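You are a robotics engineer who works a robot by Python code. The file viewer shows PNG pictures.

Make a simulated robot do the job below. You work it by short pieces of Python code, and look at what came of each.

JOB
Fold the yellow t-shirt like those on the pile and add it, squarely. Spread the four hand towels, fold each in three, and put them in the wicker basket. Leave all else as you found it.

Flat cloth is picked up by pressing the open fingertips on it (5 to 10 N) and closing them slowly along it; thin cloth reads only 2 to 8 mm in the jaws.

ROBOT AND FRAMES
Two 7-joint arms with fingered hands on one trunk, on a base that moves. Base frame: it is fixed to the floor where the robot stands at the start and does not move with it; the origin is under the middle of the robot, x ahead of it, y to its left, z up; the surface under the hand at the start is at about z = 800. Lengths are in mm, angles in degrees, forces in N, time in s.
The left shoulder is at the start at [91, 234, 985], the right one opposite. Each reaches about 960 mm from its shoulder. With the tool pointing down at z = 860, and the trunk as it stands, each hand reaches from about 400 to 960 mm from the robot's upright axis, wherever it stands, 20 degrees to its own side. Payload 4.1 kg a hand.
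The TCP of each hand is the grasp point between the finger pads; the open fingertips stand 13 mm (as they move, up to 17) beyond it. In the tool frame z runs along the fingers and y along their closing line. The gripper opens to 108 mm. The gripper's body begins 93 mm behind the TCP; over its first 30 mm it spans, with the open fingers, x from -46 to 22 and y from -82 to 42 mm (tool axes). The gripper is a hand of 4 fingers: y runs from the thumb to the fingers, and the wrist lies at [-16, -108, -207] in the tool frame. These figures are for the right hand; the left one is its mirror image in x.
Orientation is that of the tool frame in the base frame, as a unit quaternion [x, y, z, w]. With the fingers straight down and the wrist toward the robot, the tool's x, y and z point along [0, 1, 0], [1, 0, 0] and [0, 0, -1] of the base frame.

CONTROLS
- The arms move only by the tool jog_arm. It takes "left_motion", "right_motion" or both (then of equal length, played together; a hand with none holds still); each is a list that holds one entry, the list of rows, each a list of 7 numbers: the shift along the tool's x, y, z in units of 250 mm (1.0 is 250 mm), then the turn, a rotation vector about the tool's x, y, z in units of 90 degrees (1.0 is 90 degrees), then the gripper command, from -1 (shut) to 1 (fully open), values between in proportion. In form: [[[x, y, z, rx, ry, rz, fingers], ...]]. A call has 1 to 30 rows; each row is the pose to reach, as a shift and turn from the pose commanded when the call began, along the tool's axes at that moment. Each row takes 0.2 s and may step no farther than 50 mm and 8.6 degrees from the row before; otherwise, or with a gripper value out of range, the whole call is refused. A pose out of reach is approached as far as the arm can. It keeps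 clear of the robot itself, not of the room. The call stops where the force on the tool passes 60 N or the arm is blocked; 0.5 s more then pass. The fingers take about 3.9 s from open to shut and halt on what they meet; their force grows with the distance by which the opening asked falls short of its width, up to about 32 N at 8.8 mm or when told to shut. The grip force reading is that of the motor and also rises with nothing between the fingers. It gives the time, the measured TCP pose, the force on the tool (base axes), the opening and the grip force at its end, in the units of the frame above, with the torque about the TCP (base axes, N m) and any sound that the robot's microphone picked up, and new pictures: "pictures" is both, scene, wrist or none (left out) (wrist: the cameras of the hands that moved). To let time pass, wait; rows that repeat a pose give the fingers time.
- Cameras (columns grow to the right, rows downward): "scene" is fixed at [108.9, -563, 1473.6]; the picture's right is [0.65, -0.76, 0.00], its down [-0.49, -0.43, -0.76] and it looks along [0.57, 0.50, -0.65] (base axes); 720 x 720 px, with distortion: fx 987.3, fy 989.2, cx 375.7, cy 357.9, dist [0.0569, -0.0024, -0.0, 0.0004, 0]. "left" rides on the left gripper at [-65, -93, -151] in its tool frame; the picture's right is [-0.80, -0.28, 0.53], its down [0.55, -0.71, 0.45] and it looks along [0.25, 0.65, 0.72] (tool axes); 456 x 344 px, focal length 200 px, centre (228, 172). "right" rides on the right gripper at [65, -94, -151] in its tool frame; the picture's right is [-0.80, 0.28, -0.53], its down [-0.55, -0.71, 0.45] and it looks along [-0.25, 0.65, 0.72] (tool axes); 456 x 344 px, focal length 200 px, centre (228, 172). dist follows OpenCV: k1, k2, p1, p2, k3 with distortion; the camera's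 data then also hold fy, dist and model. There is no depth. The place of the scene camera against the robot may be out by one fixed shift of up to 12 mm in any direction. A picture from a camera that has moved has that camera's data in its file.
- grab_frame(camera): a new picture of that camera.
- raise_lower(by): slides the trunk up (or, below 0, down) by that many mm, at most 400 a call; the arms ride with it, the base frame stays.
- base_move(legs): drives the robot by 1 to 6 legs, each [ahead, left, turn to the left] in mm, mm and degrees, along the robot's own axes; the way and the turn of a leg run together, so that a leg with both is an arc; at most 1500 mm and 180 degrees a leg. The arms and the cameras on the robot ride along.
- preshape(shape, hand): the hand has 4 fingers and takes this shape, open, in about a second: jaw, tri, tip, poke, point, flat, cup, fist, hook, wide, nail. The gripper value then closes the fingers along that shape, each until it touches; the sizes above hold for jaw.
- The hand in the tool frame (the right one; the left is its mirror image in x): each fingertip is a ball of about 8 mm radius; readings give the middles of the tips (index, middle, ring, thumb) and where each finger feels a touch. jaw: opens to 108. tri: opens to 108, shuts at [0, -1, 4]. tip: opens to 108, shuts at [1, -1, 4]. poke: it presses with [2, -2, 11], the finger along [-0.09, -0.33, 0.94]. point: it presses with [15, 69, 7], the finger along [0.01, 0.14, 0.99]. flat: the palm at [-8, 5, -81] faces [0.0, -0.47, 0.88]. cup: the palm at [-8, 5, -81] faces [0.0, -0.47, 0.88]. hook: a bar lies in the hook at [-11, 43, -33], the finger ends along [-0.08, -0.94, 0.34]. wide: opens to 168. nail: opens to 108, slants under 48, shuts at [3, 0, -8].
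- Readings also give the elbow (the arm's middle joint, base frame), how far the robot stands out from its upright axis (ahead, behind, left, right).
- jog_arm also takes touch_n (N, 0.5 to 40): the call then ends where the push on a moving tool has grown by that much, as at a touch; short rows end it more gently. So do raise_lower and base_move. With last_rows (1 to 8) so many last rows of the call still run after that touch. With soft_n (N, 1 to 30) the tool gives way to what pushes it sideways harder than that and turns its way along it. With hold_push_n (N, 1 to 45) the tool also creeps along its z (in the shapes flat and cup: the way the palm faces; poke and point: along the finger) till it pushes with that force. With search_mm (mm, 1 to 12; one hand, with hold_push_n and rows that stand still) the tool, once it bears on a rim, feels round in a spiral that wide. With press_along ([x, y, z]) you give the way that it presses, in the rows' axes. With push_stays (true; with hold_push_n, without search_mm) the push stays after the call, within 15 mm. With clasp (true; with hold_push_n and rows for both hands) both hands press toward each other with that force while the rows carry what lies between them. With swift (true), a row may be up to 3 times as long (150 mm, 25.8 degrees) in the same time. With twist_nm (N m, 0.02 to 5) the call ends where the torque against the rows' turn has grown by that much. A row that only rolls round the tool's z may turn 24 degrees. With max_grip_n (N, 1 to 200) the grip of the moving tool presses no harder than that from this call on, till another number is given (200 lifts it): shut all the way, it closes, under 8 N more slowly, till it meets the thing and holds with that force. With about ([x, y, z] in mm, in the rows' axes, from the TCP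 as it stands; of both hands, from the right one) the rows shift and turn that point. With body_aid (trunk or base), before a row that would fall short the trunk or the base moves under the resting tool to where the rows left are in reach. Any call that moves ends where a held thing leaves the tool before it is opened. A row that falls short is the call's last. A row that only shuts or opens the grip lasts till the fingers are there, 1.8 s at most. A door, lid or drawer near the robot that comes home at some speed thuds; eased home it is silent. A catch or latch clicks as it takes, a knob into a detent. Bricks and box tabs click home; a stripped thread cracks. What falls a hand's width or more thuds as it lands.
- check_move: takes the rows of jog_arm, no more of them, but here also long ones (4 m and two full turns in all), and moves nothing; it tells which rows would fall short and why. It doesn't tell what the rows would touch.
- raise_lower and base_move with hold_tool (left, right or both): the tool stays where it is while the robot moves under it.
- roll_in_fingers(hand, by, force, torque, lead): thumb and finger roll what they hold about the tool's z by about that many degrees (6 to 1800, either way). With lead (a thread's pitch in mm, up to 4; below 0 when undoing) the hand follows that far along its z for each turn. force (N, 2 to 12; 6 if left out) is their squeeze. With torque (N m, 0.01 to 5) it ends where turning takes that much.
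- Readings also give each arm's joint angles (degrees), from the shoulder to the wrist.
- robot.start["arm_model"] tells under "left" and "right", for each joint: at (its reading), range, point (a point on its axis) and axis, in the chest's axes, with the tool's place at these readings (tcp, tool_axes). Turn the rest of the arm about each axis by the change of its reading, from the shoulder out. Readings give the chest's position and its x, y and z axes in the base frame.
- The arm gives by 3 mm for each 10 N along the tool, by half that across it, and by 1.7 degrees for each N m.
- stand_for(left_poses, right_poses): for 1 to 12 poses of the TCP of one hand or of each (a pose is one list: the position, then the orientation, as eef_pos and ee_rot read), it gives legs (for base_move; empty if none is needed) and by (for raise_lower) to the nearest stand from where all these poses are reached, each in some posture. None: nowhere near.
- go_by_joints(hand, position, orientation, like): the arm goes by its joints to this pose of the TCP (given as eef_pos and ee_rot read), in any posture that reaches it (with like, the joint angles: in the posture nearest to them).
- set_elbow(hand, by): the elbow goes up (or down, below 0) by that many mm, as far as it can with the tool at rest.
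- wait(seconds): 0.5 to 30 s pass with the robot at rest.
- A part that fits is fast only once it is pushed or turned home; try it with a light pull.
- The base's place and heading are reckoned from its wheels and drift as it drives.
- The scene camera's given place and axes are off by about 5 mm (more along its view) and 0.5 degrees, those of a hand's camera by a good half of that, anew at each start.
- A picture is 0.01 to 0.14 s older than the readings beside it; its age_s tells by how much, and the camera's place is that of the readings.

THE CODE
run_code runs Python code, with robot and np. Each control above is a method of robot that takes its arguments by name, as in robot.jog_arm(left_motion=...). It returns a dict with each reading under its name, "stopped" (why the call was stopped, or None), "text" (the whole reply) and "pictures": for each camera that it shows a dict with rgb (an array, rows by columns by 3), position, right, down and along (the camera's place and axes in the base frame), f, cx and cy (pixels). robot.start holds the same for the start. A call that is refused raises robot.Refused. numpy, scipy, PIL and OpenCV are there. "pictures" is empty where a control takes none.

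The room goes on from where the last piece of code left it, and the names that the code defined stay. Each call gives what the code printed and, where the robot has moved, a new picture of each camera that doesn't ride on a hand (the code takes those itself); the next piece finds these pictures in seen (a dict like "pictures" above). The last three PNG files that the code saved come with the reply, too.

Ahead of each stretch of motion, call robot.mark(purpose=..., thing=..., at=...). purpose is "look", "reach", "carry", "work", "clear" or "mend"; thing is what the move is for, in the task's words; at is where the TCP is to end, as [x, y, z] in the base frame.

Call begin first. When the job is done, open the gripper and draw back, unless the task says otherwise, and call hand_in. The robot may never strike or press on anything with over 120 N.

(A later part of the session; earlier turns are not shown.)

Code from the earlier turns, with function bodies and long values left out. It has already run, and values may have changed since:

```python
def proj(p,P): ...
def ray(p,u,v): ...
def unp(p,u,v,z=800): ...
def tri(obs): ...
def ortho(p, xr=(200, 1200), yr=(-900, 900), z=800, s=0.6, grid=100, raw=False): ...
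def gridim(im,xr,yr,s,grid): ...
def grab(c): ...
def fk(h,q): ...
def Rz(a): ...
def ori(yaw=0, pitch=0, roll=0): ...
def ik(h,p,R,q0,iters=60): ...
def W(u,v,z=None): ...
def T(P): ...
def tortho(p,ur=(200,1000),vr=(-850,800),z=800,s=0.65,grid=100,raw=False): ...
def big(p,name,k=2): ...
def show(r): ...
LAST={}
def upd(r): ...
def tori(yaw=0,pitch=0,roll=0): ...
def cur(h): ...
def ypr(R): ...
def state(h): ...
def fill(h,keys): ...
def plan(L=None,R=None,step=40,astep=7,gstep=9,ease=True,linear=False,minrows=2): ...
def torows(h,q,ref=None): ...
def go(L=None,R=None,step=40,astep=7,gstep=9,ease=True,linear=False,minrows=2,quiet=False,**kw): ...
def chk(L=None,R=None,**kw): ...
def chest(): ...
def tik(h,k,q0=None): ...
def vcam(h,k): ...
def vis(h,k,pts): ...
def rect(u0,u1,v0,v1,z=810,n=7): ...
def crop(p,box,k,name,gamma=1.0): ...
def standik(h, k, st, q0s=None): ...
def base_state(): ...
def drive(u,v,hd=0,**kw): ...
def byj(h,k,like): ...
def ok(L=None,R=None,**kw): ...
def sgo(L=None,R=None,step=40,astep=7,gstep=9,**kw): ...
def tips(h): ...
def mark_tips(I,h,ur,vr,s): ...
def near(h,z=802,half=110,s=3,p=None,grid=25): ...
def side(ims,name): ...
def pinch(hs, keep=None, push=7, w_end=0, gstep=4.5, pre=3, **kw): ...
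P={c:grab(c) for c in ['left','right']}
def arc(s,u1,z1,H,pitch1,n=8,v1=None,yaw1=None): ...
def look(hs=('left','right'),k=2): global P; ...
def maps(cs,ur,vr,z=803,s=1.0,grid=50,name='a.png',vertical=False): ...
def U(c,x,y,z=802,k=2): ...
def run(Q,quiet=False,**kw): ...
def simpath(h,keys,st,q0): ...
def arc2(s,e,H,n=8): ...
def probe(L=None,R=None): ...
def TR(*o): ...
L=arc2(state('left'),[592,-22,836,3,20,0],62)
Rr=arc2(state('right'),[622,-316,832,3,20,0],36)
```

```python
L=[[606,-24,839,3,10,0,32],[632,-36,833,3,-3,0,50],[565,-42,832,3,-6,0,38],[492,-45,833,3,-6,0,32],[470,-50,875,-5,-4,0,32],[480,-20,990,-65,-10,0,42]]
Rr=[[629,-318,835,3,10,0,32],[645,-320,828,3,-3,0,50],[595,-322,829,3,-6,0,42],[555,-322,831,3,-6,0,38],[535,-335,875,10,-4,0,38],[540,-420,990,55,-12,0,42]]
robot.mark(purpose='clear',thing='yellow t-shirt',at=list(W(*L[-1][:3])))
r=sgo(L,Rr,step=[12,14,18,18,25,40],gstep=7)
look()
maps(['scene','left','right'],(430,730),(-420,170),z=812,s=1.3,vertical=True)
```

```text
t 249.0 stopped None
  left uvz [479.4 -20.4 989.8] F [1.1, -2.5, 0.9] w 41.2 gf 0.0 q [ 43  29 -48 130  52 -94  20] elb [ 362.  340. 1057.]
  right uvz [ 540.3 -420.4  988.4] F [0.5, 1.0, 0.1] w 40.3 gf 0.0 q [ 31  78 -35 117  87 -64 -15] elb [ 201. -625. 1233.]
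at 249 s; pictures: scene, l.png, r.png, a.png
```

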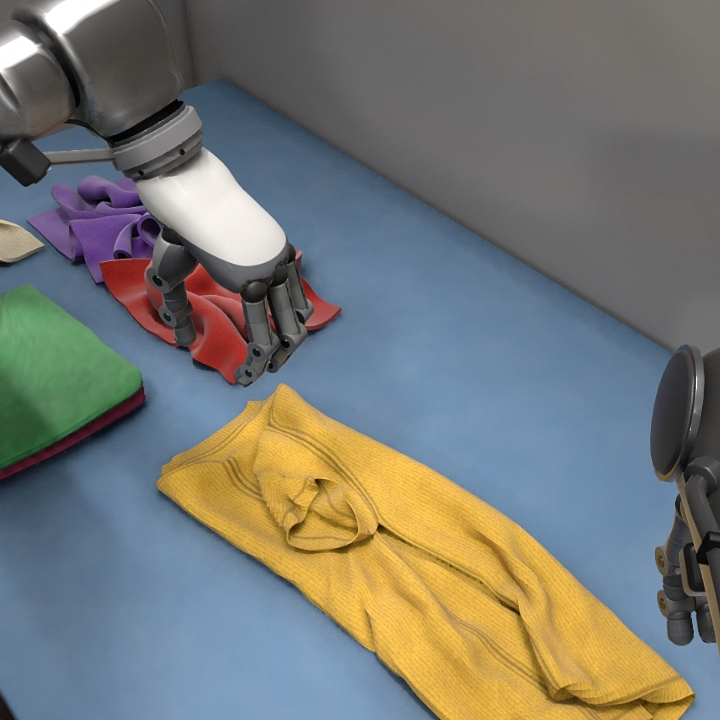

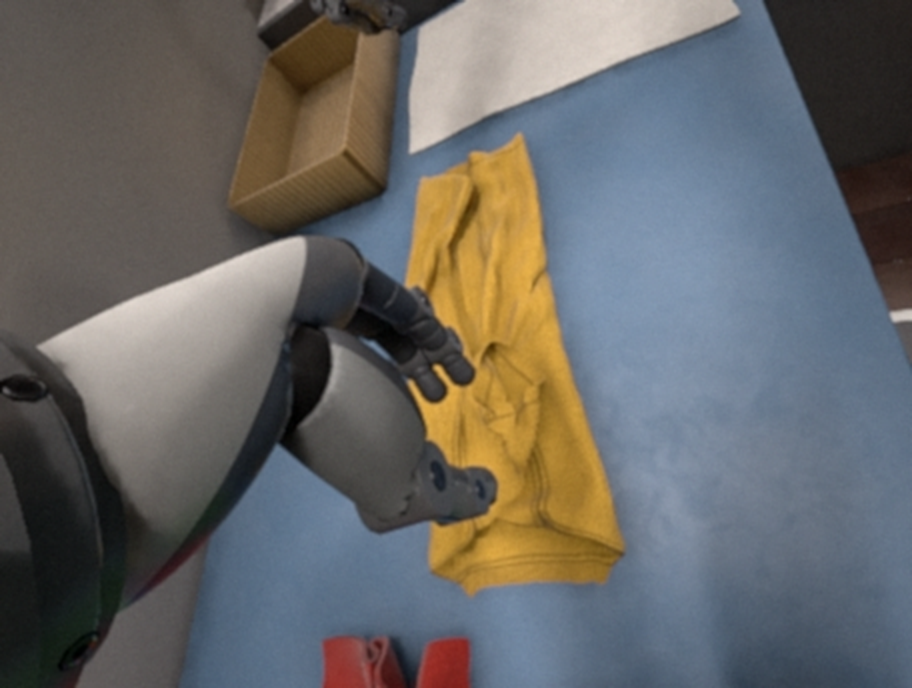

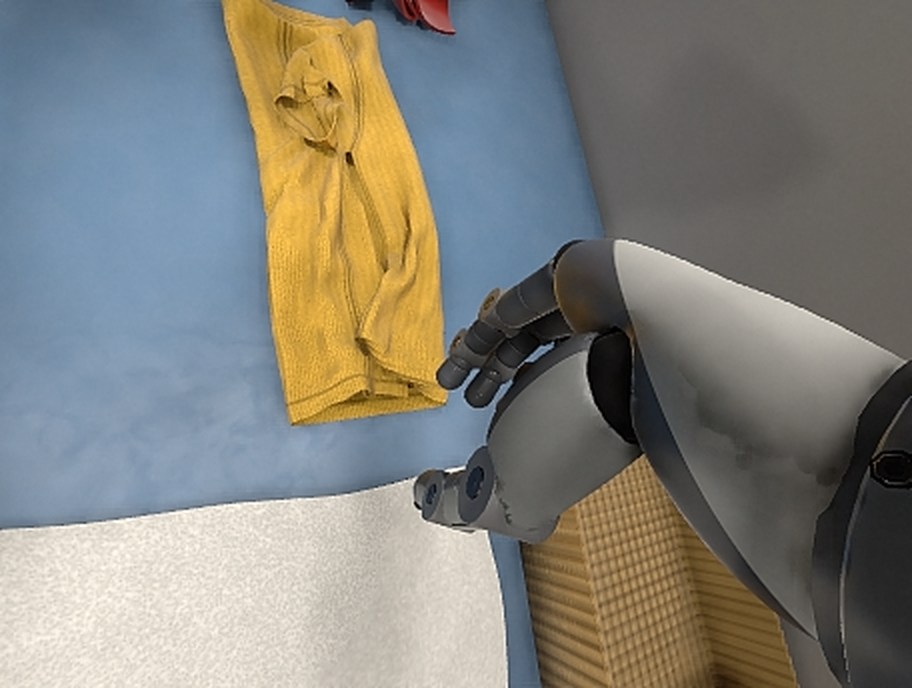

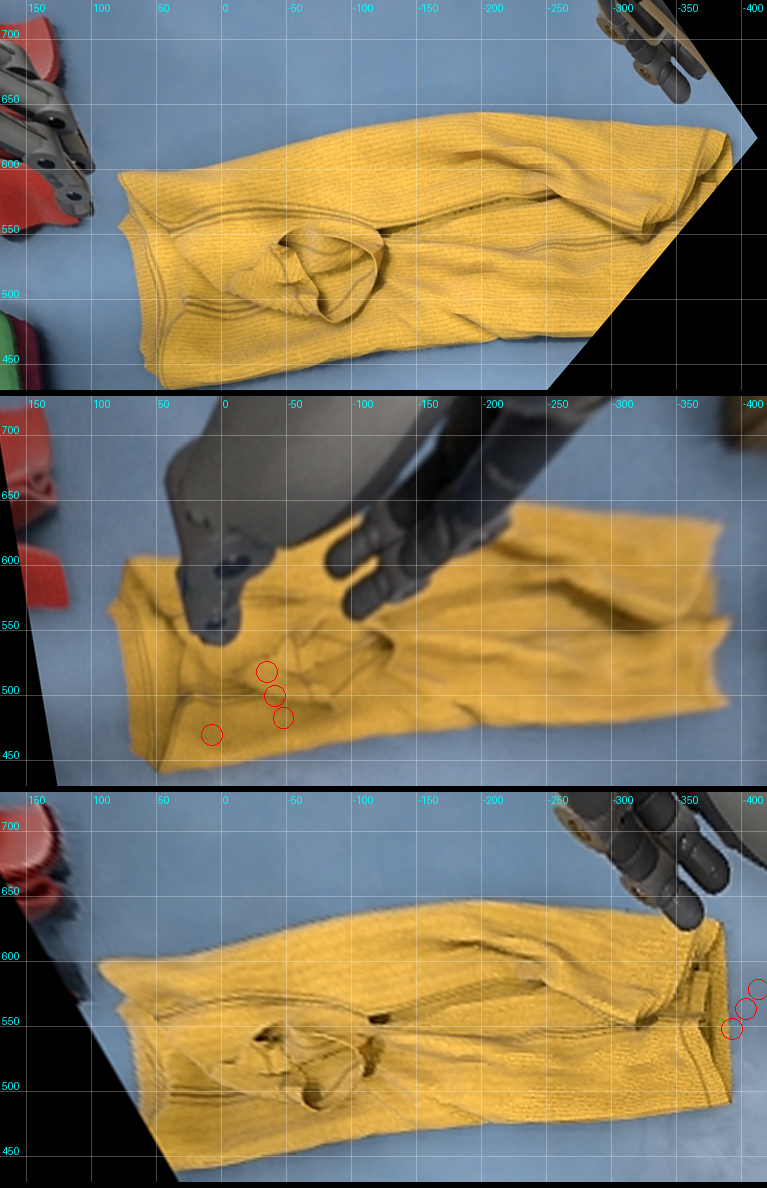

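```python
crop(P['scene'],(140,370,440,600),3.4,'a.png',0.9)
crop(P['right'],(120,100,240,225),7,'b.png',0.9)
print(TR(('scene',287,541),('right',276,101)),TR(('scene',376,530),('right',335,145)),TR(('scene',553,697),('right',358,342)))
```

```text
(array([483., -84., 818.]), array([4.3, 4.3])) (array([ 532., -143.,  844.]), array([2.2, 2.2])) (array([ 554., -320.,  796.]), array([0.7, 0.7]))
at 249 s; pictures: a.png, b.png
```

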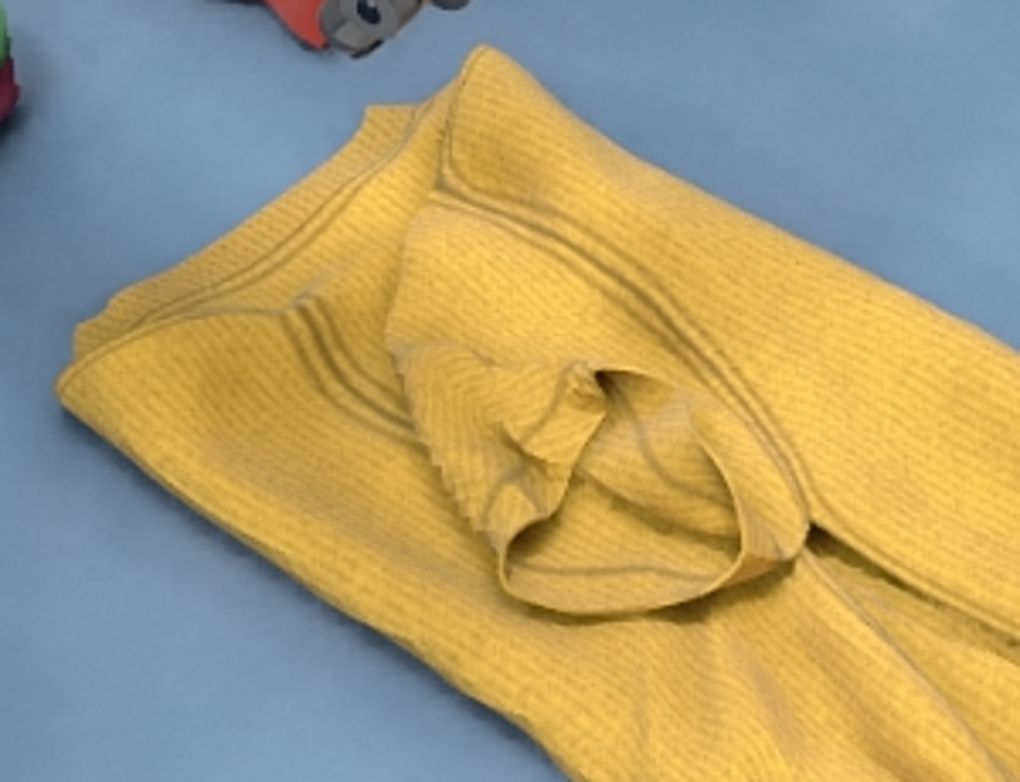

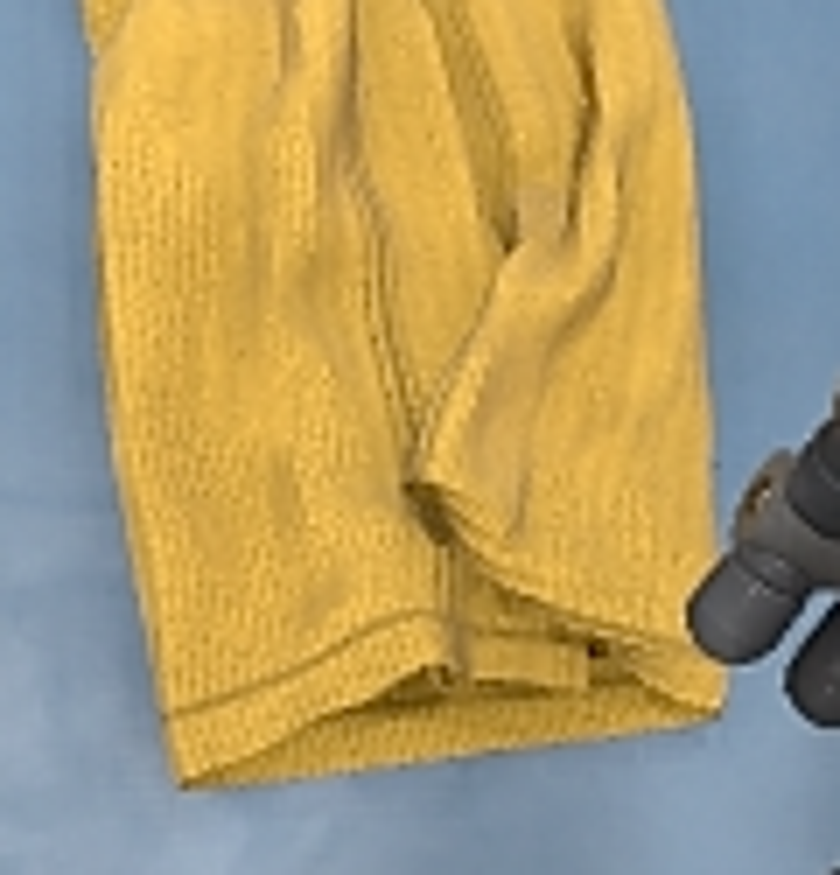

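```python
L=[[466,0,900,-78,-2,0,36],[464,2,832,-80,2,0,36]]; Rr=[[585,-130,930,92,-4,0,36],[586,-18,838,100,2,0,36]]
robot.mark(purpose='work',thing='yellow t-shirt, widening the folds',at=list(W(424,-5,820)))
r=sgo(L,Rr,quiet=True)
def press_slide(L=None,R=None,push=3,step=8,pre=5,**kw):
    Q=plan(L,R,step=step,astep=kw.pop('astep',5),linear=True)
    for h in Q: Q[h]=np.vstack([np.tile(state(h),(pre,1)),Q[h]])
    return run(Q,hold_push_n=push,**kw)
sl,sr=state('left'),state('right')
r=press_slide([[sl[0]-40,sl[1]-7,sl[2]]],[[sr[0]+14,sr[1]+2,sr[2]]],push=3)
look()
```

```text
t 255.6 stopped None
  left uvz [424.4  -6.1 819.1] F [3.6, -0.8, 0.3] w 36.4 gf 0.0 q [ 21  34 -55 124  43 -64 -10] elb [229. 394. 983.]
  right uvz [599.9 -15.9 826.3] F [-0.4, 0.1, -0.4] w 36.7 gf 0.1 q [ 49  25 -55  84  82 -64 -49] elb [ 383. -360. 1071.]
at 256 s; pictures: scene, l.png, r.png
```

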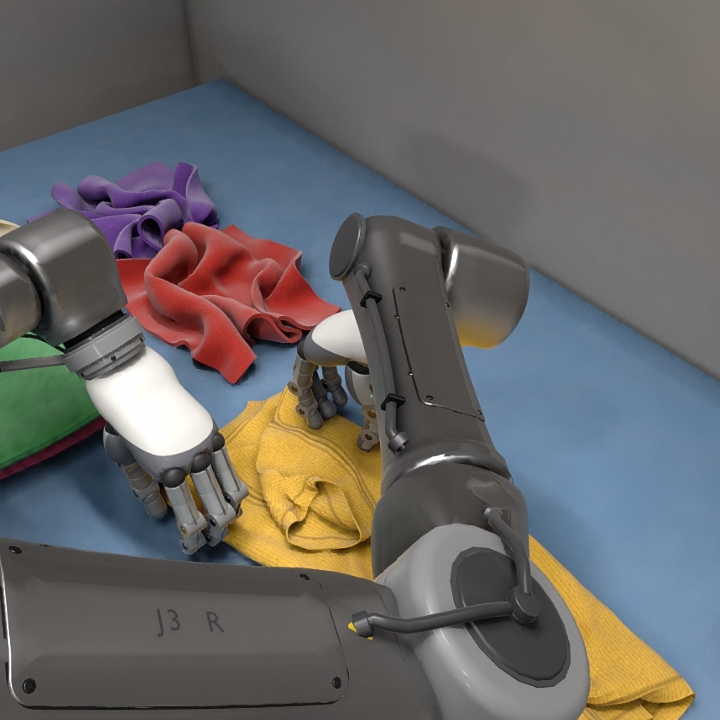

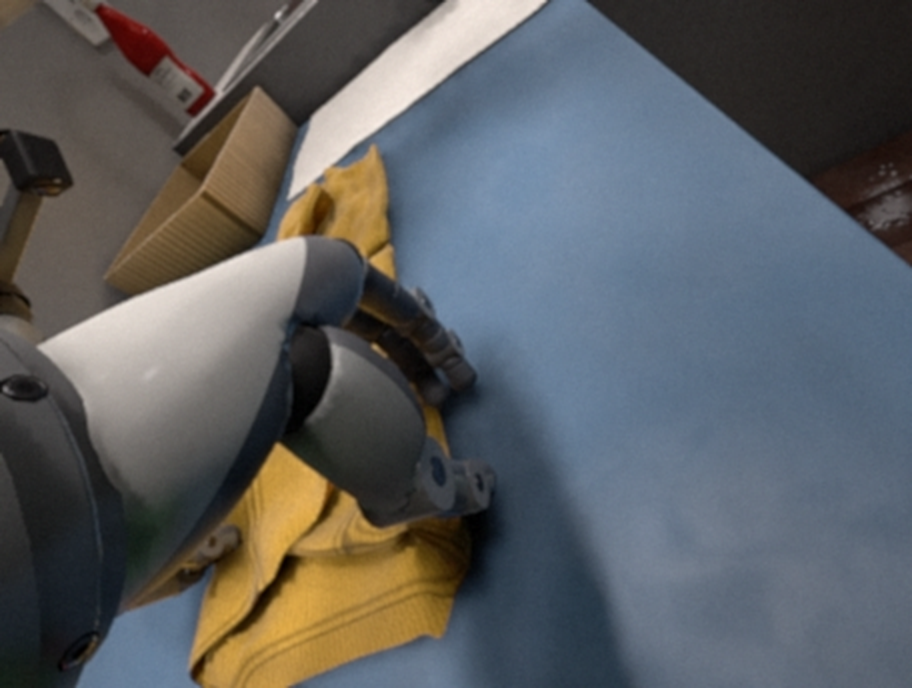

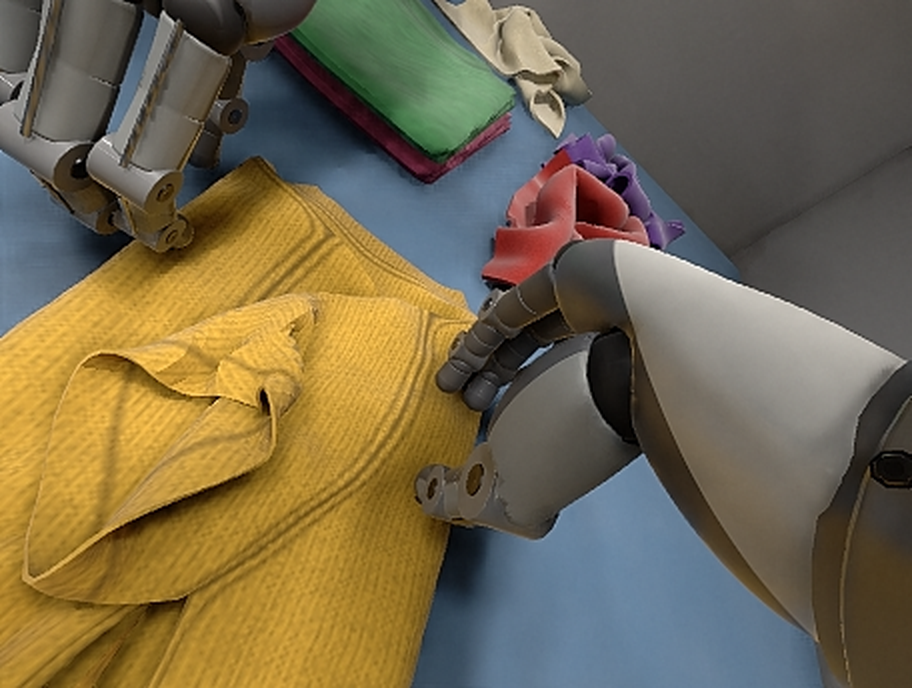

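```python
r=sgo([[430,-4,838,-80,2,0],[468,2,838,-80,2,0],[468,2,816,-80,2,0]],[[596,-16,840,100,2,0],[586,-18,840,100,2,0],[586,-18,817,100,2,0]],step=[16,20,10])
sl,sr=state('left'),state('right')
r=press_slide([[sl[0]-40,sl[1]-7,sl[2]]],[[sr[0]+12,sr[1]+2,sr[2]]],push=4,pre=3)
look()
```

```text
t 257.7 stopped None
  left uvz [467.5   2.3 817.8] F [3.3, -0.6, 0.7] w 36.4 gf 0.1 q [ 25  34 -54 118  49 -62 -13] elb [256. 393. 998.]
  right uvz [586.4 -17.8 819.6] F [0.8, 1.3, 1.5] w 36.4 gf 0.1 q [ 47  26 -56  86  80 -63 -48] elb [ 375. -368. 1063.]
t 260.2 stopped None
  left uvz [429.5  -4.9 816.4] F [6.0, -3.2, 3.6] w 34.7 gf 0.0 q [ 22  34 -56 123  43 -63 -10] elb [234. 395. 986.]
  right uvz [597.4 -15.7 818.7] F [-2.6, 1.9, 1.4] w 35.3 gf 0.0 q [ 48  24 -55  83  81 -64 -50] elb [ 380. -360. 1066.]
at 260 s; pictures: scene, l.png, r.png
```

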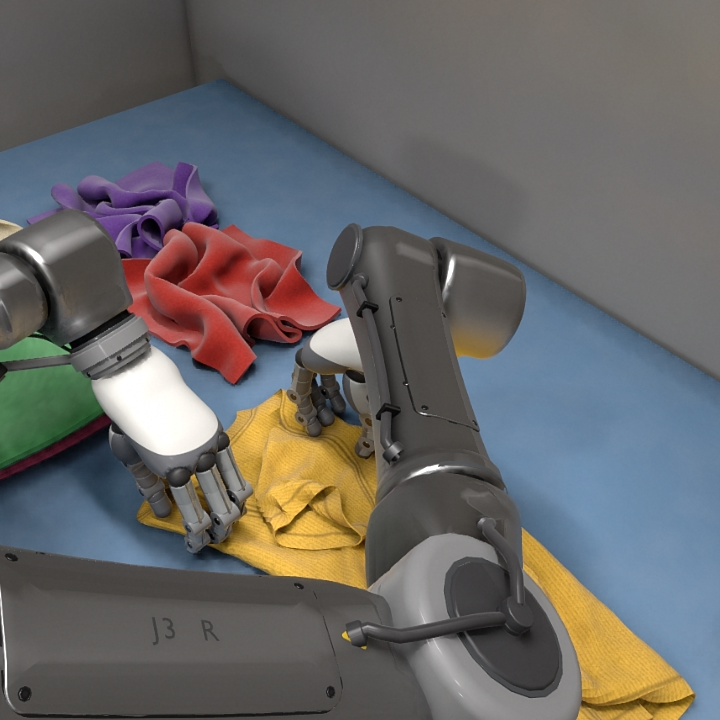

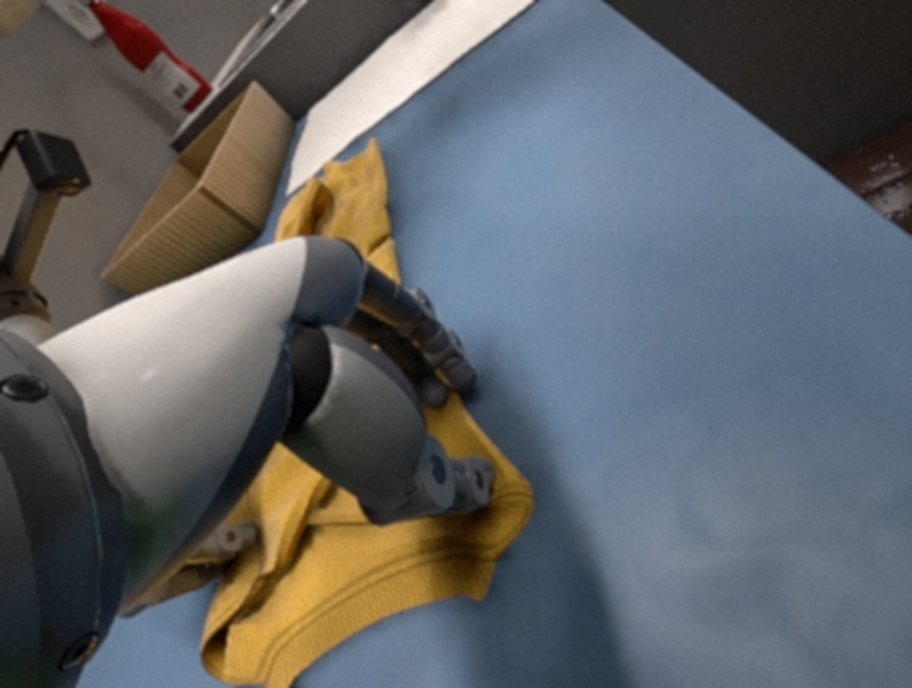

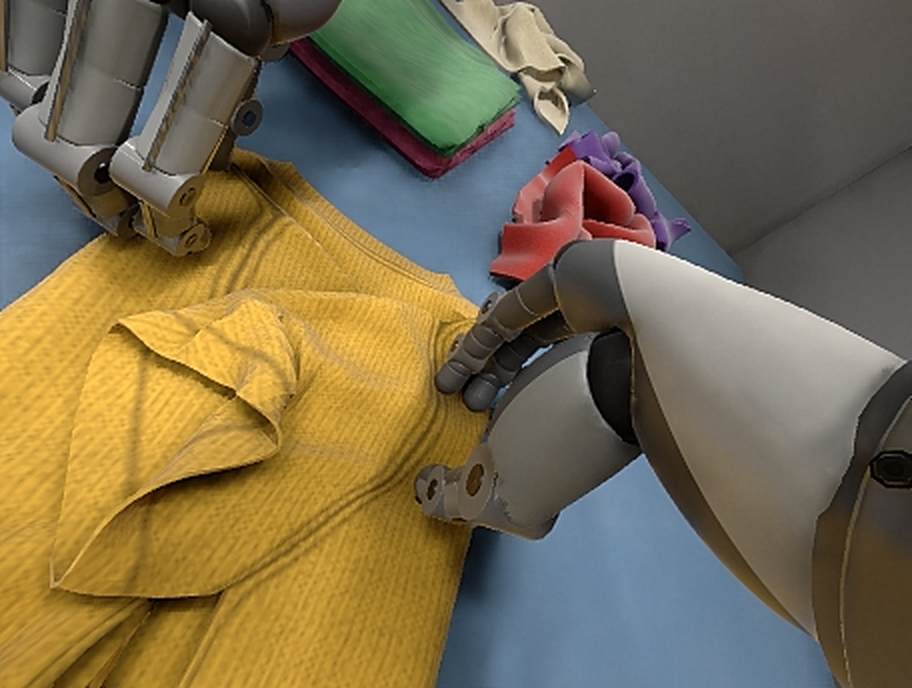

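```python
robot.mark(purpose='reach',thing='yellow t-shirt, hem corners',at=list(W(505,-340,815)))
r=sgo([[430,-6,860,-80,0,0,38],[480,-60,980,-80,-8,0,42]],[[597,-16,860,100,0,0,38],[590,-390,970,75,-10,0,42]],step=[20,42])
look()
maps(['scene','left','right'],(380,680),(-420,120),z=812,s=1.3,vertical=True)
```

```text
t 265.1 stopped None
  left uvz [478.9 -59.7 979.9] F [3.1, -1.4, -0.5] w 42.3 gf 0.1 q [ 46  27 -51 125  58 -87   8] elb [ 376.  320. 1064.]
  right uvz [ 589.9 -390.1  969.6] F [0.4, 1.6, 0.0] w 40.3 gf 0.1 q [ 40  67 -38 104  93 -73 -39] elb [ 264. -590. 1195.]
at 265 s; pictures: scene, l.png, r.png, a.png
```

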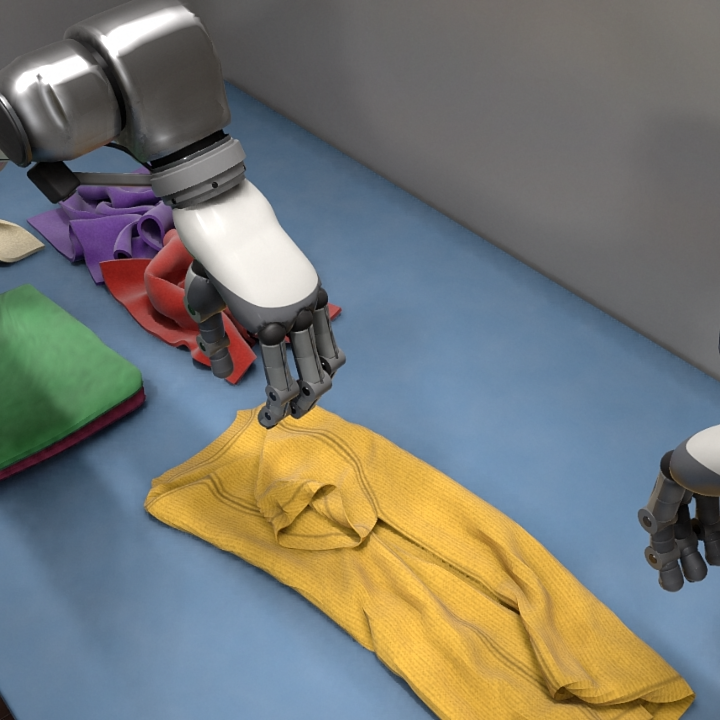

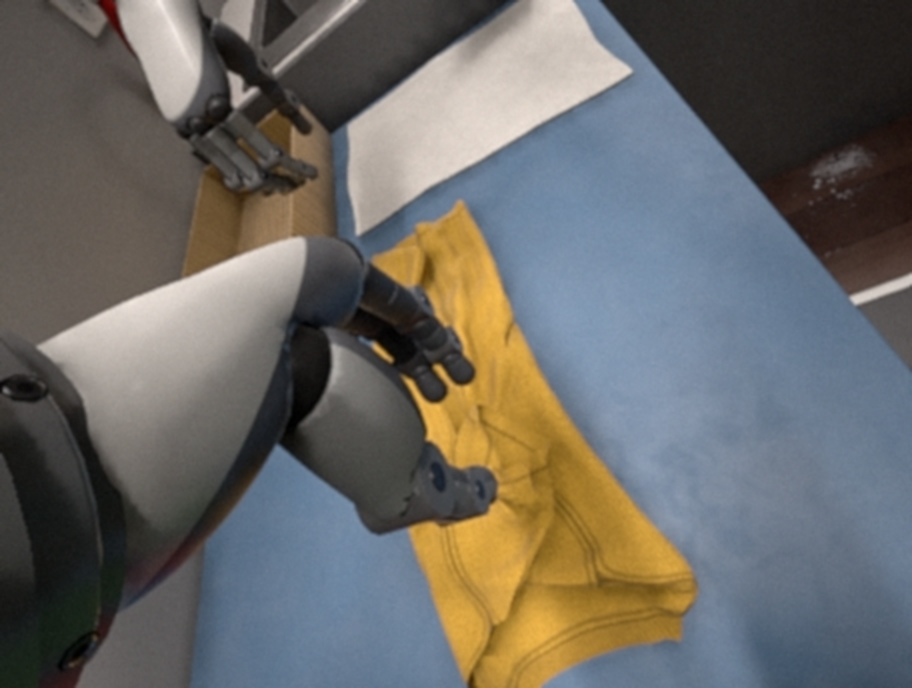

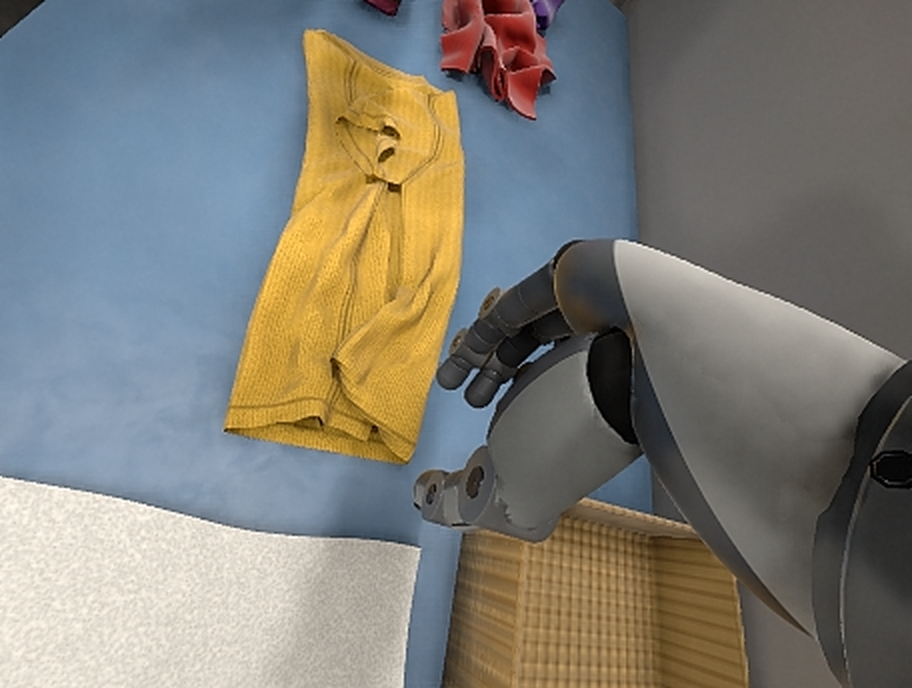

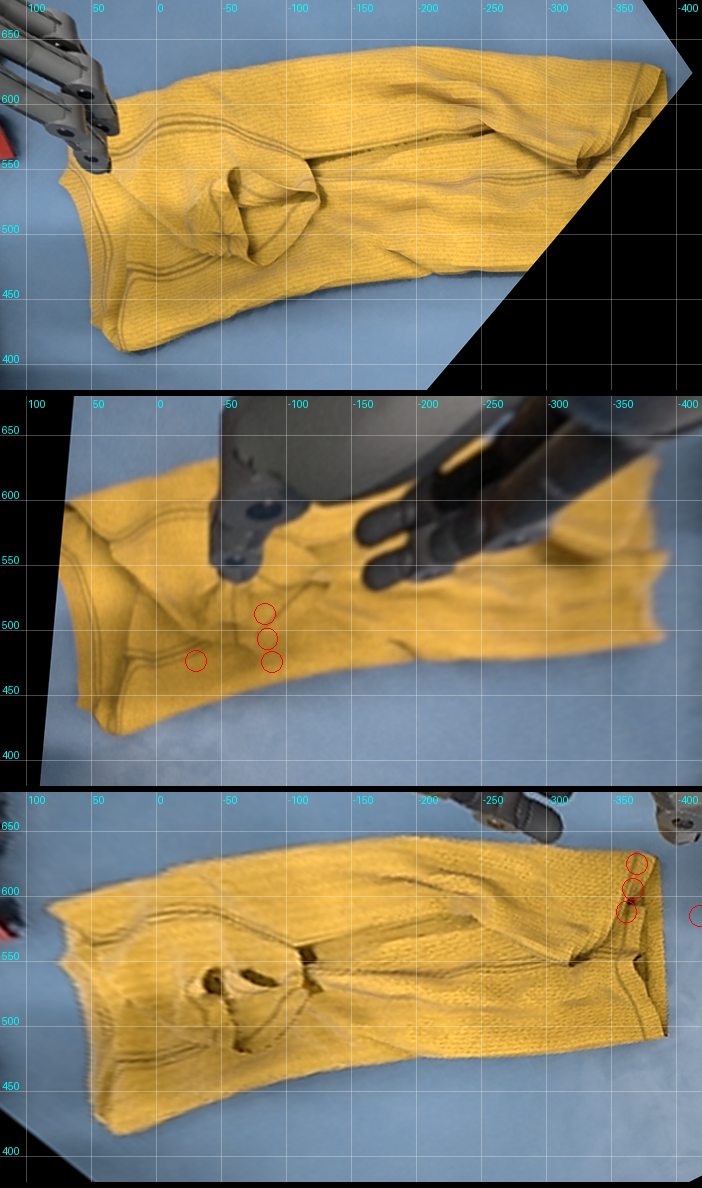

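```python
L=[[498,-270,900,-88,0,0,42],[501,-341,845,-88,2,0,42]]; Rr=[[612,-350,900,88,-2,0,42],[619,-338,848,92,2,0,42]]
r=sgo(L,Rr)
look()
side([near('left',z=810),near('right',z=810)],'a.png')
```

```text
t 267.9 stopped None
  left uvz [ 500.4 -340.4  843.2] F [3.4, -1.8, -0.4] w 42.3 gf 0.0 q [ 58  -4 -73  72  56 -50  -5] elb [ 387.   96. 1080.]
  right uvz [ 620.6 -339.4  848. ] F [1.0, 3.0, -0.3] w 40.3 gf 0.0 q [ 39  51 -39  81  99 -74 -72] elb [ 305. -525. 1116.]
at 268 s; pictures: scene, l.png, r.png, a.png
```

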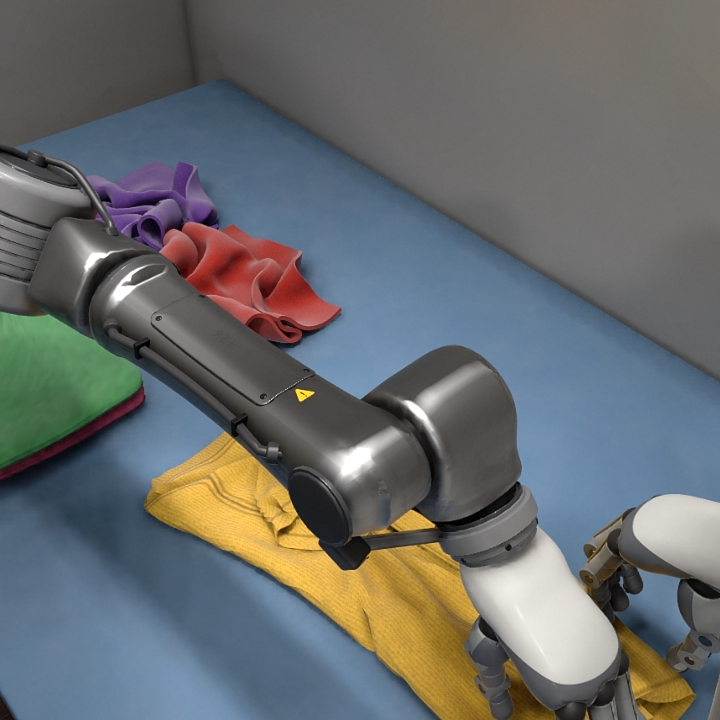

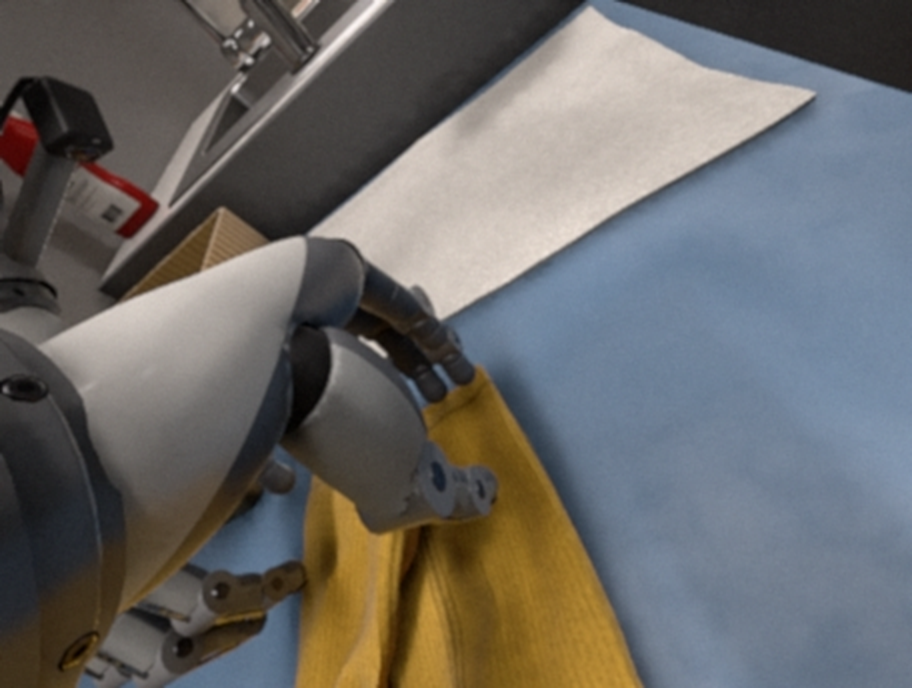

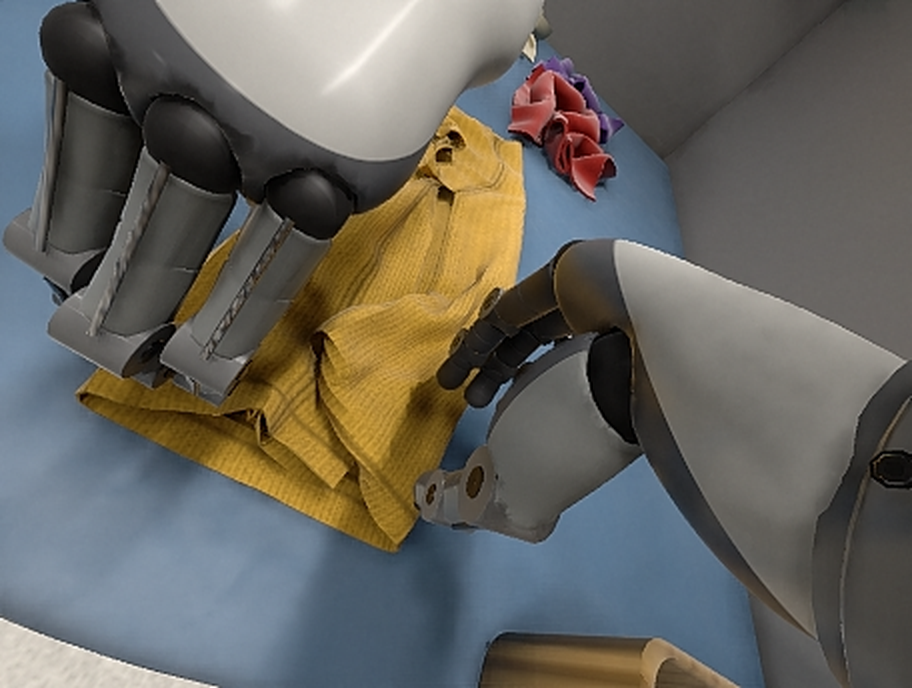

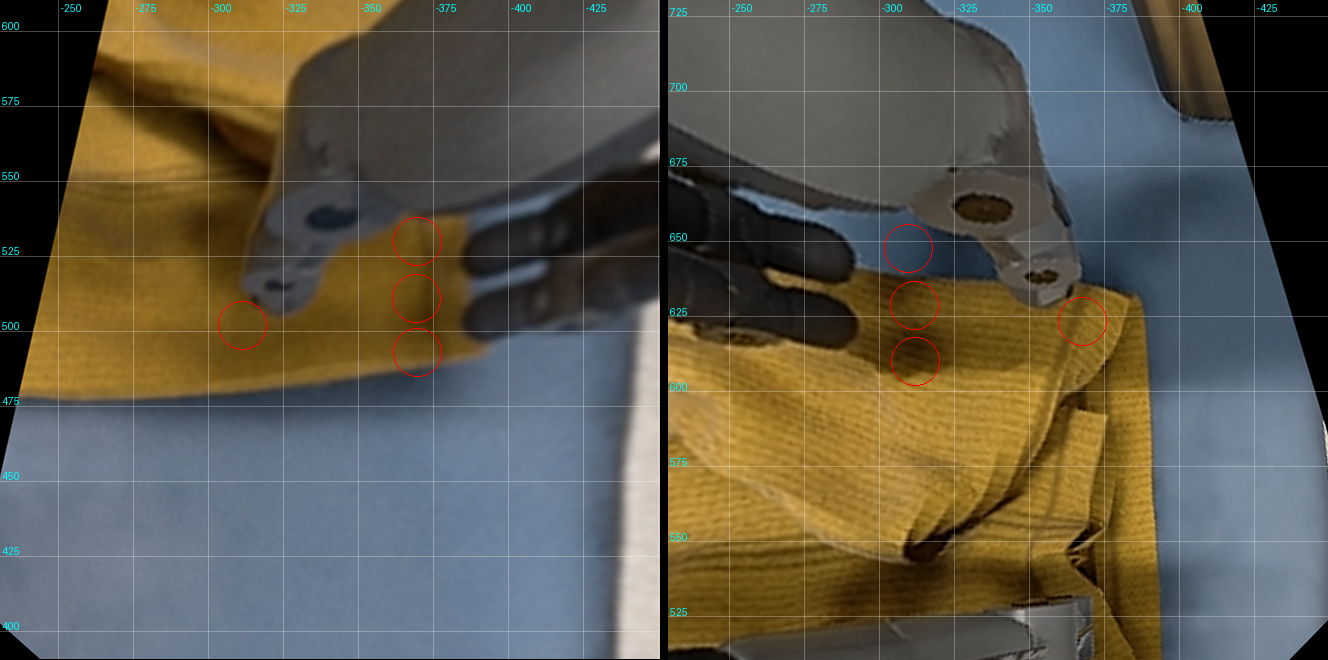

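```python
sgo([[501,-348,822,-88,2,0,42]],[[619,-346,822,92,2,0,42]],step=12,quiet=True)
r=pinch(['left','right'],{'left':-1,'right':1},push=8,max_grip_n=16)
assert min(LAST['left_grip_width'],LAST['right_grip_width'])>4
L=arc2(state('left'),[448,-52,852,-77,20,0],120); Rr=arc2(state('right'),[590,-14,852,103,-20,0],130)
robot.mark(purpose='work',thing='yellow t-shirt, hem folded to the collar',at=list(W(*L[-1][:3])))
r=sgo(L,Rr,step=24)
look()
maps(['scene','left','right'],(380,680),(-250,120),z=815,s=1.2)
```

```text
t 272.8 stopped None
  left uvz [ 499.6 -331.   812.6] F [3.0, -4.5, 8.0] w 12.0 gf 16.1 q [ 60  -3 -80  70  60 -42  -3] elb [ 395.  103. 1087.]
  right uvz [ 618.2 -326.8  814.3] F [0.1, -0.5, 7.6] w 14.3 gf 16.4 q [ 38  48 -40  78  97 -72 -74] elb [ 308. -510. 1098.]
['left_fingertips: [[-7.9, 11.3, 3.4], [9.1, 12.2, 3.2], [27.1, 8.9, 0.7], [-2.0, -4.5, -0.6]]', 'right_fingertips: [[7.9, 10.6, 3.1], [-10.1, 12.7, 3.9], [-27.5, 10.2, -0.4], [2.2, -6.2, 0.3]]']
t 277.3 stopped None
  left uvz [447.5 -48.6 853.7] F [3.9, -1.2, -1.1] w 11.2 gf 15.2 q [ 32  43 -72 122  35 -31   8] elb [ 283.  432. 1047.]
  right uvz [588.  -11.5 852.6] F [0.6, 2.5, 0.6] w 4.2 gf 15.9 q [ 57  21 -64  88  69 -77 -33] elb [ 414. -322. 1103.]
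at 277 s; pictures: scene, l.png, r.png, a.png
```

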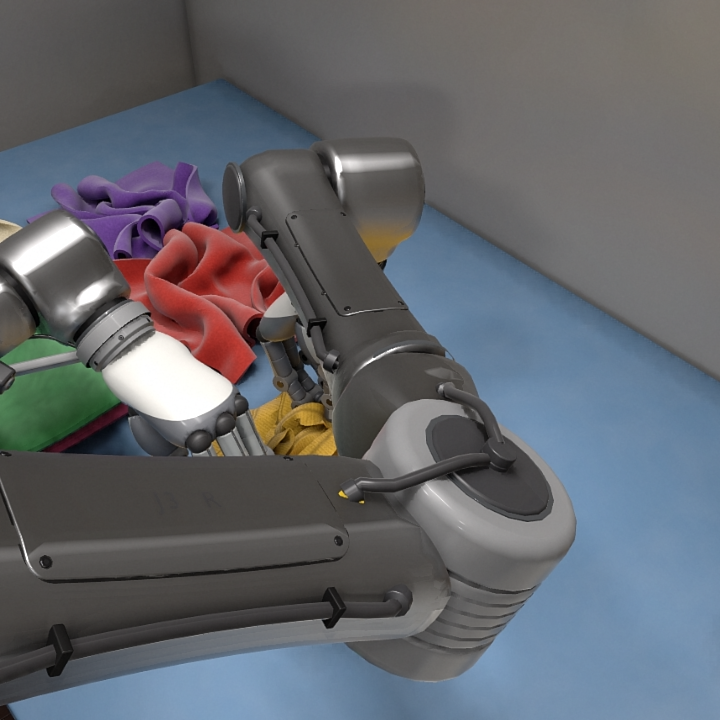

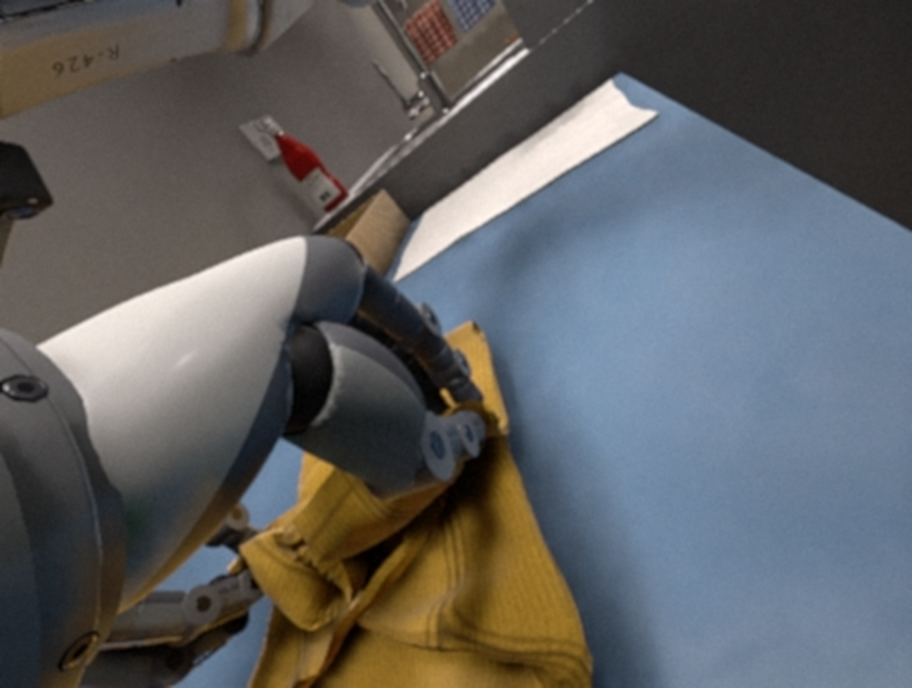

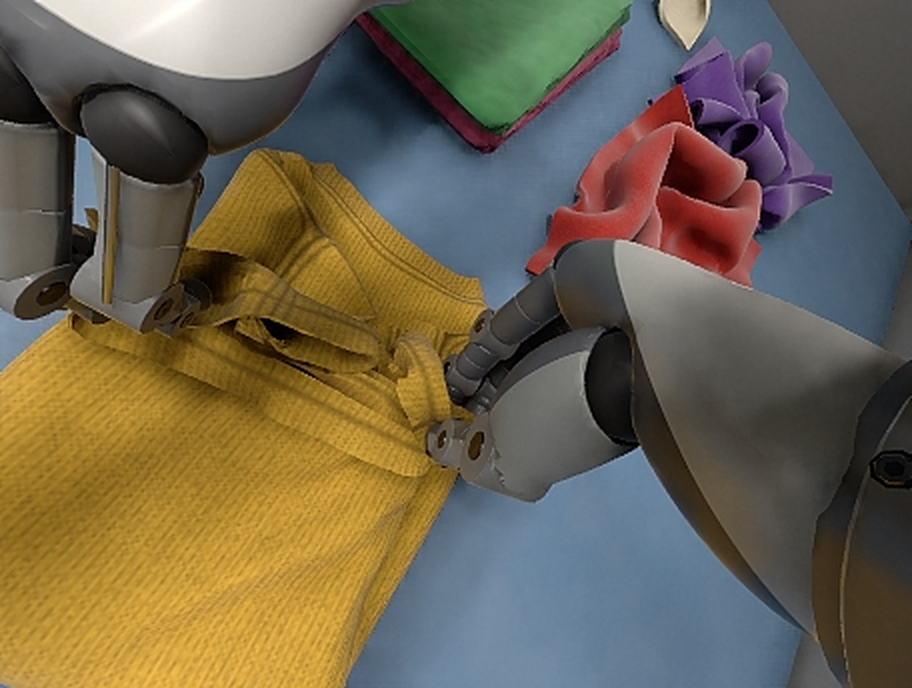

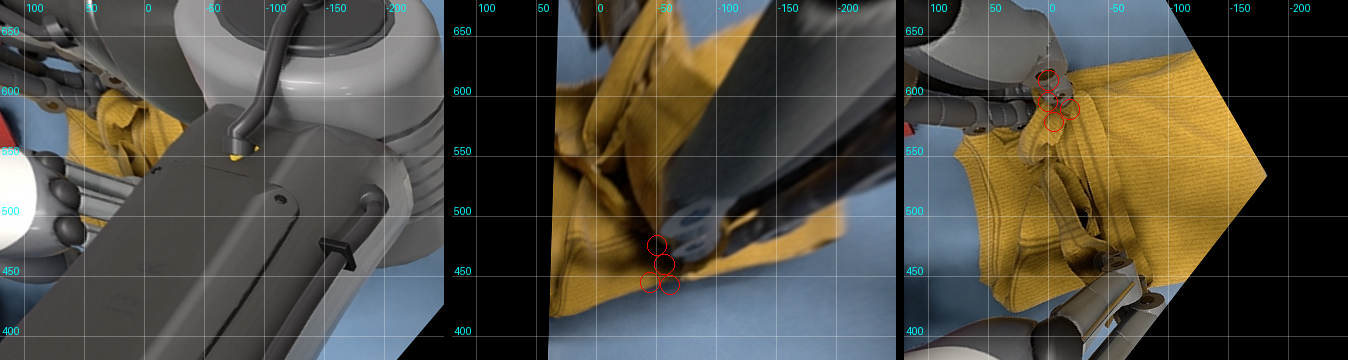

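```python
ax=np.array([-.225,.974])
def al(p,d,z,yaw,pit,w): return [p[0]+ax[0]*d,p[1]+ax[1]*d,z,yaw,pit,0,w]
pl=np.array([451,-47]); pr=np.array([587,-12])
L=[al(pl,14,853,-77,20,0),al(pl,10,852,-77,10,30),al(pl,3,848,-77,-5,50),al(pl,50,849,-77,-10,42),al(pl,90,851,-77,-10,36),al(pl,110,900,-77,-10,40),[430,130,1000,-70,-12,0,70]]
Rr=[al(pr,10,853,103,-20,0),al(pr,6,851,103,-10,30),al(pr,0,847,103,5,50),al(pr,45,848,103,10,42),al(pr,85,850,103,10,36),al(pr,75,900,100,6,40),[560,-230,990,70,-12,0,70]]
robot.mark(purpose='clear',thing='yellow t-shirt',at=list(W(*L[-1][:3])))
r=sgo(L,Rr,step=[12,12,12,16,16,25,40],gstep=7)
look()
maps(['scene','left','right'],(380,680),(-250,120),z=822,s=1.2)
```

```text
t 285.2 stopped None
  left uvz [ 430.5  129.2 1000.2] F [0.5, -2.7, -0.3] w 70.0 gf 0.0 q [ 38  58 -44 144  68 -81  13] elb [ 289.  500. 1143.]
  right uvz [ 559.6 -230.4  989.7] F [-1.0, 1.8, 1.1] w 72.0 gf 0.1 q [ 44  56 -43 120  76 -77  -7] elb [ 316. -541. 1161.]
at 285 s; pictures: scene, l.png, r.png, a.png
```

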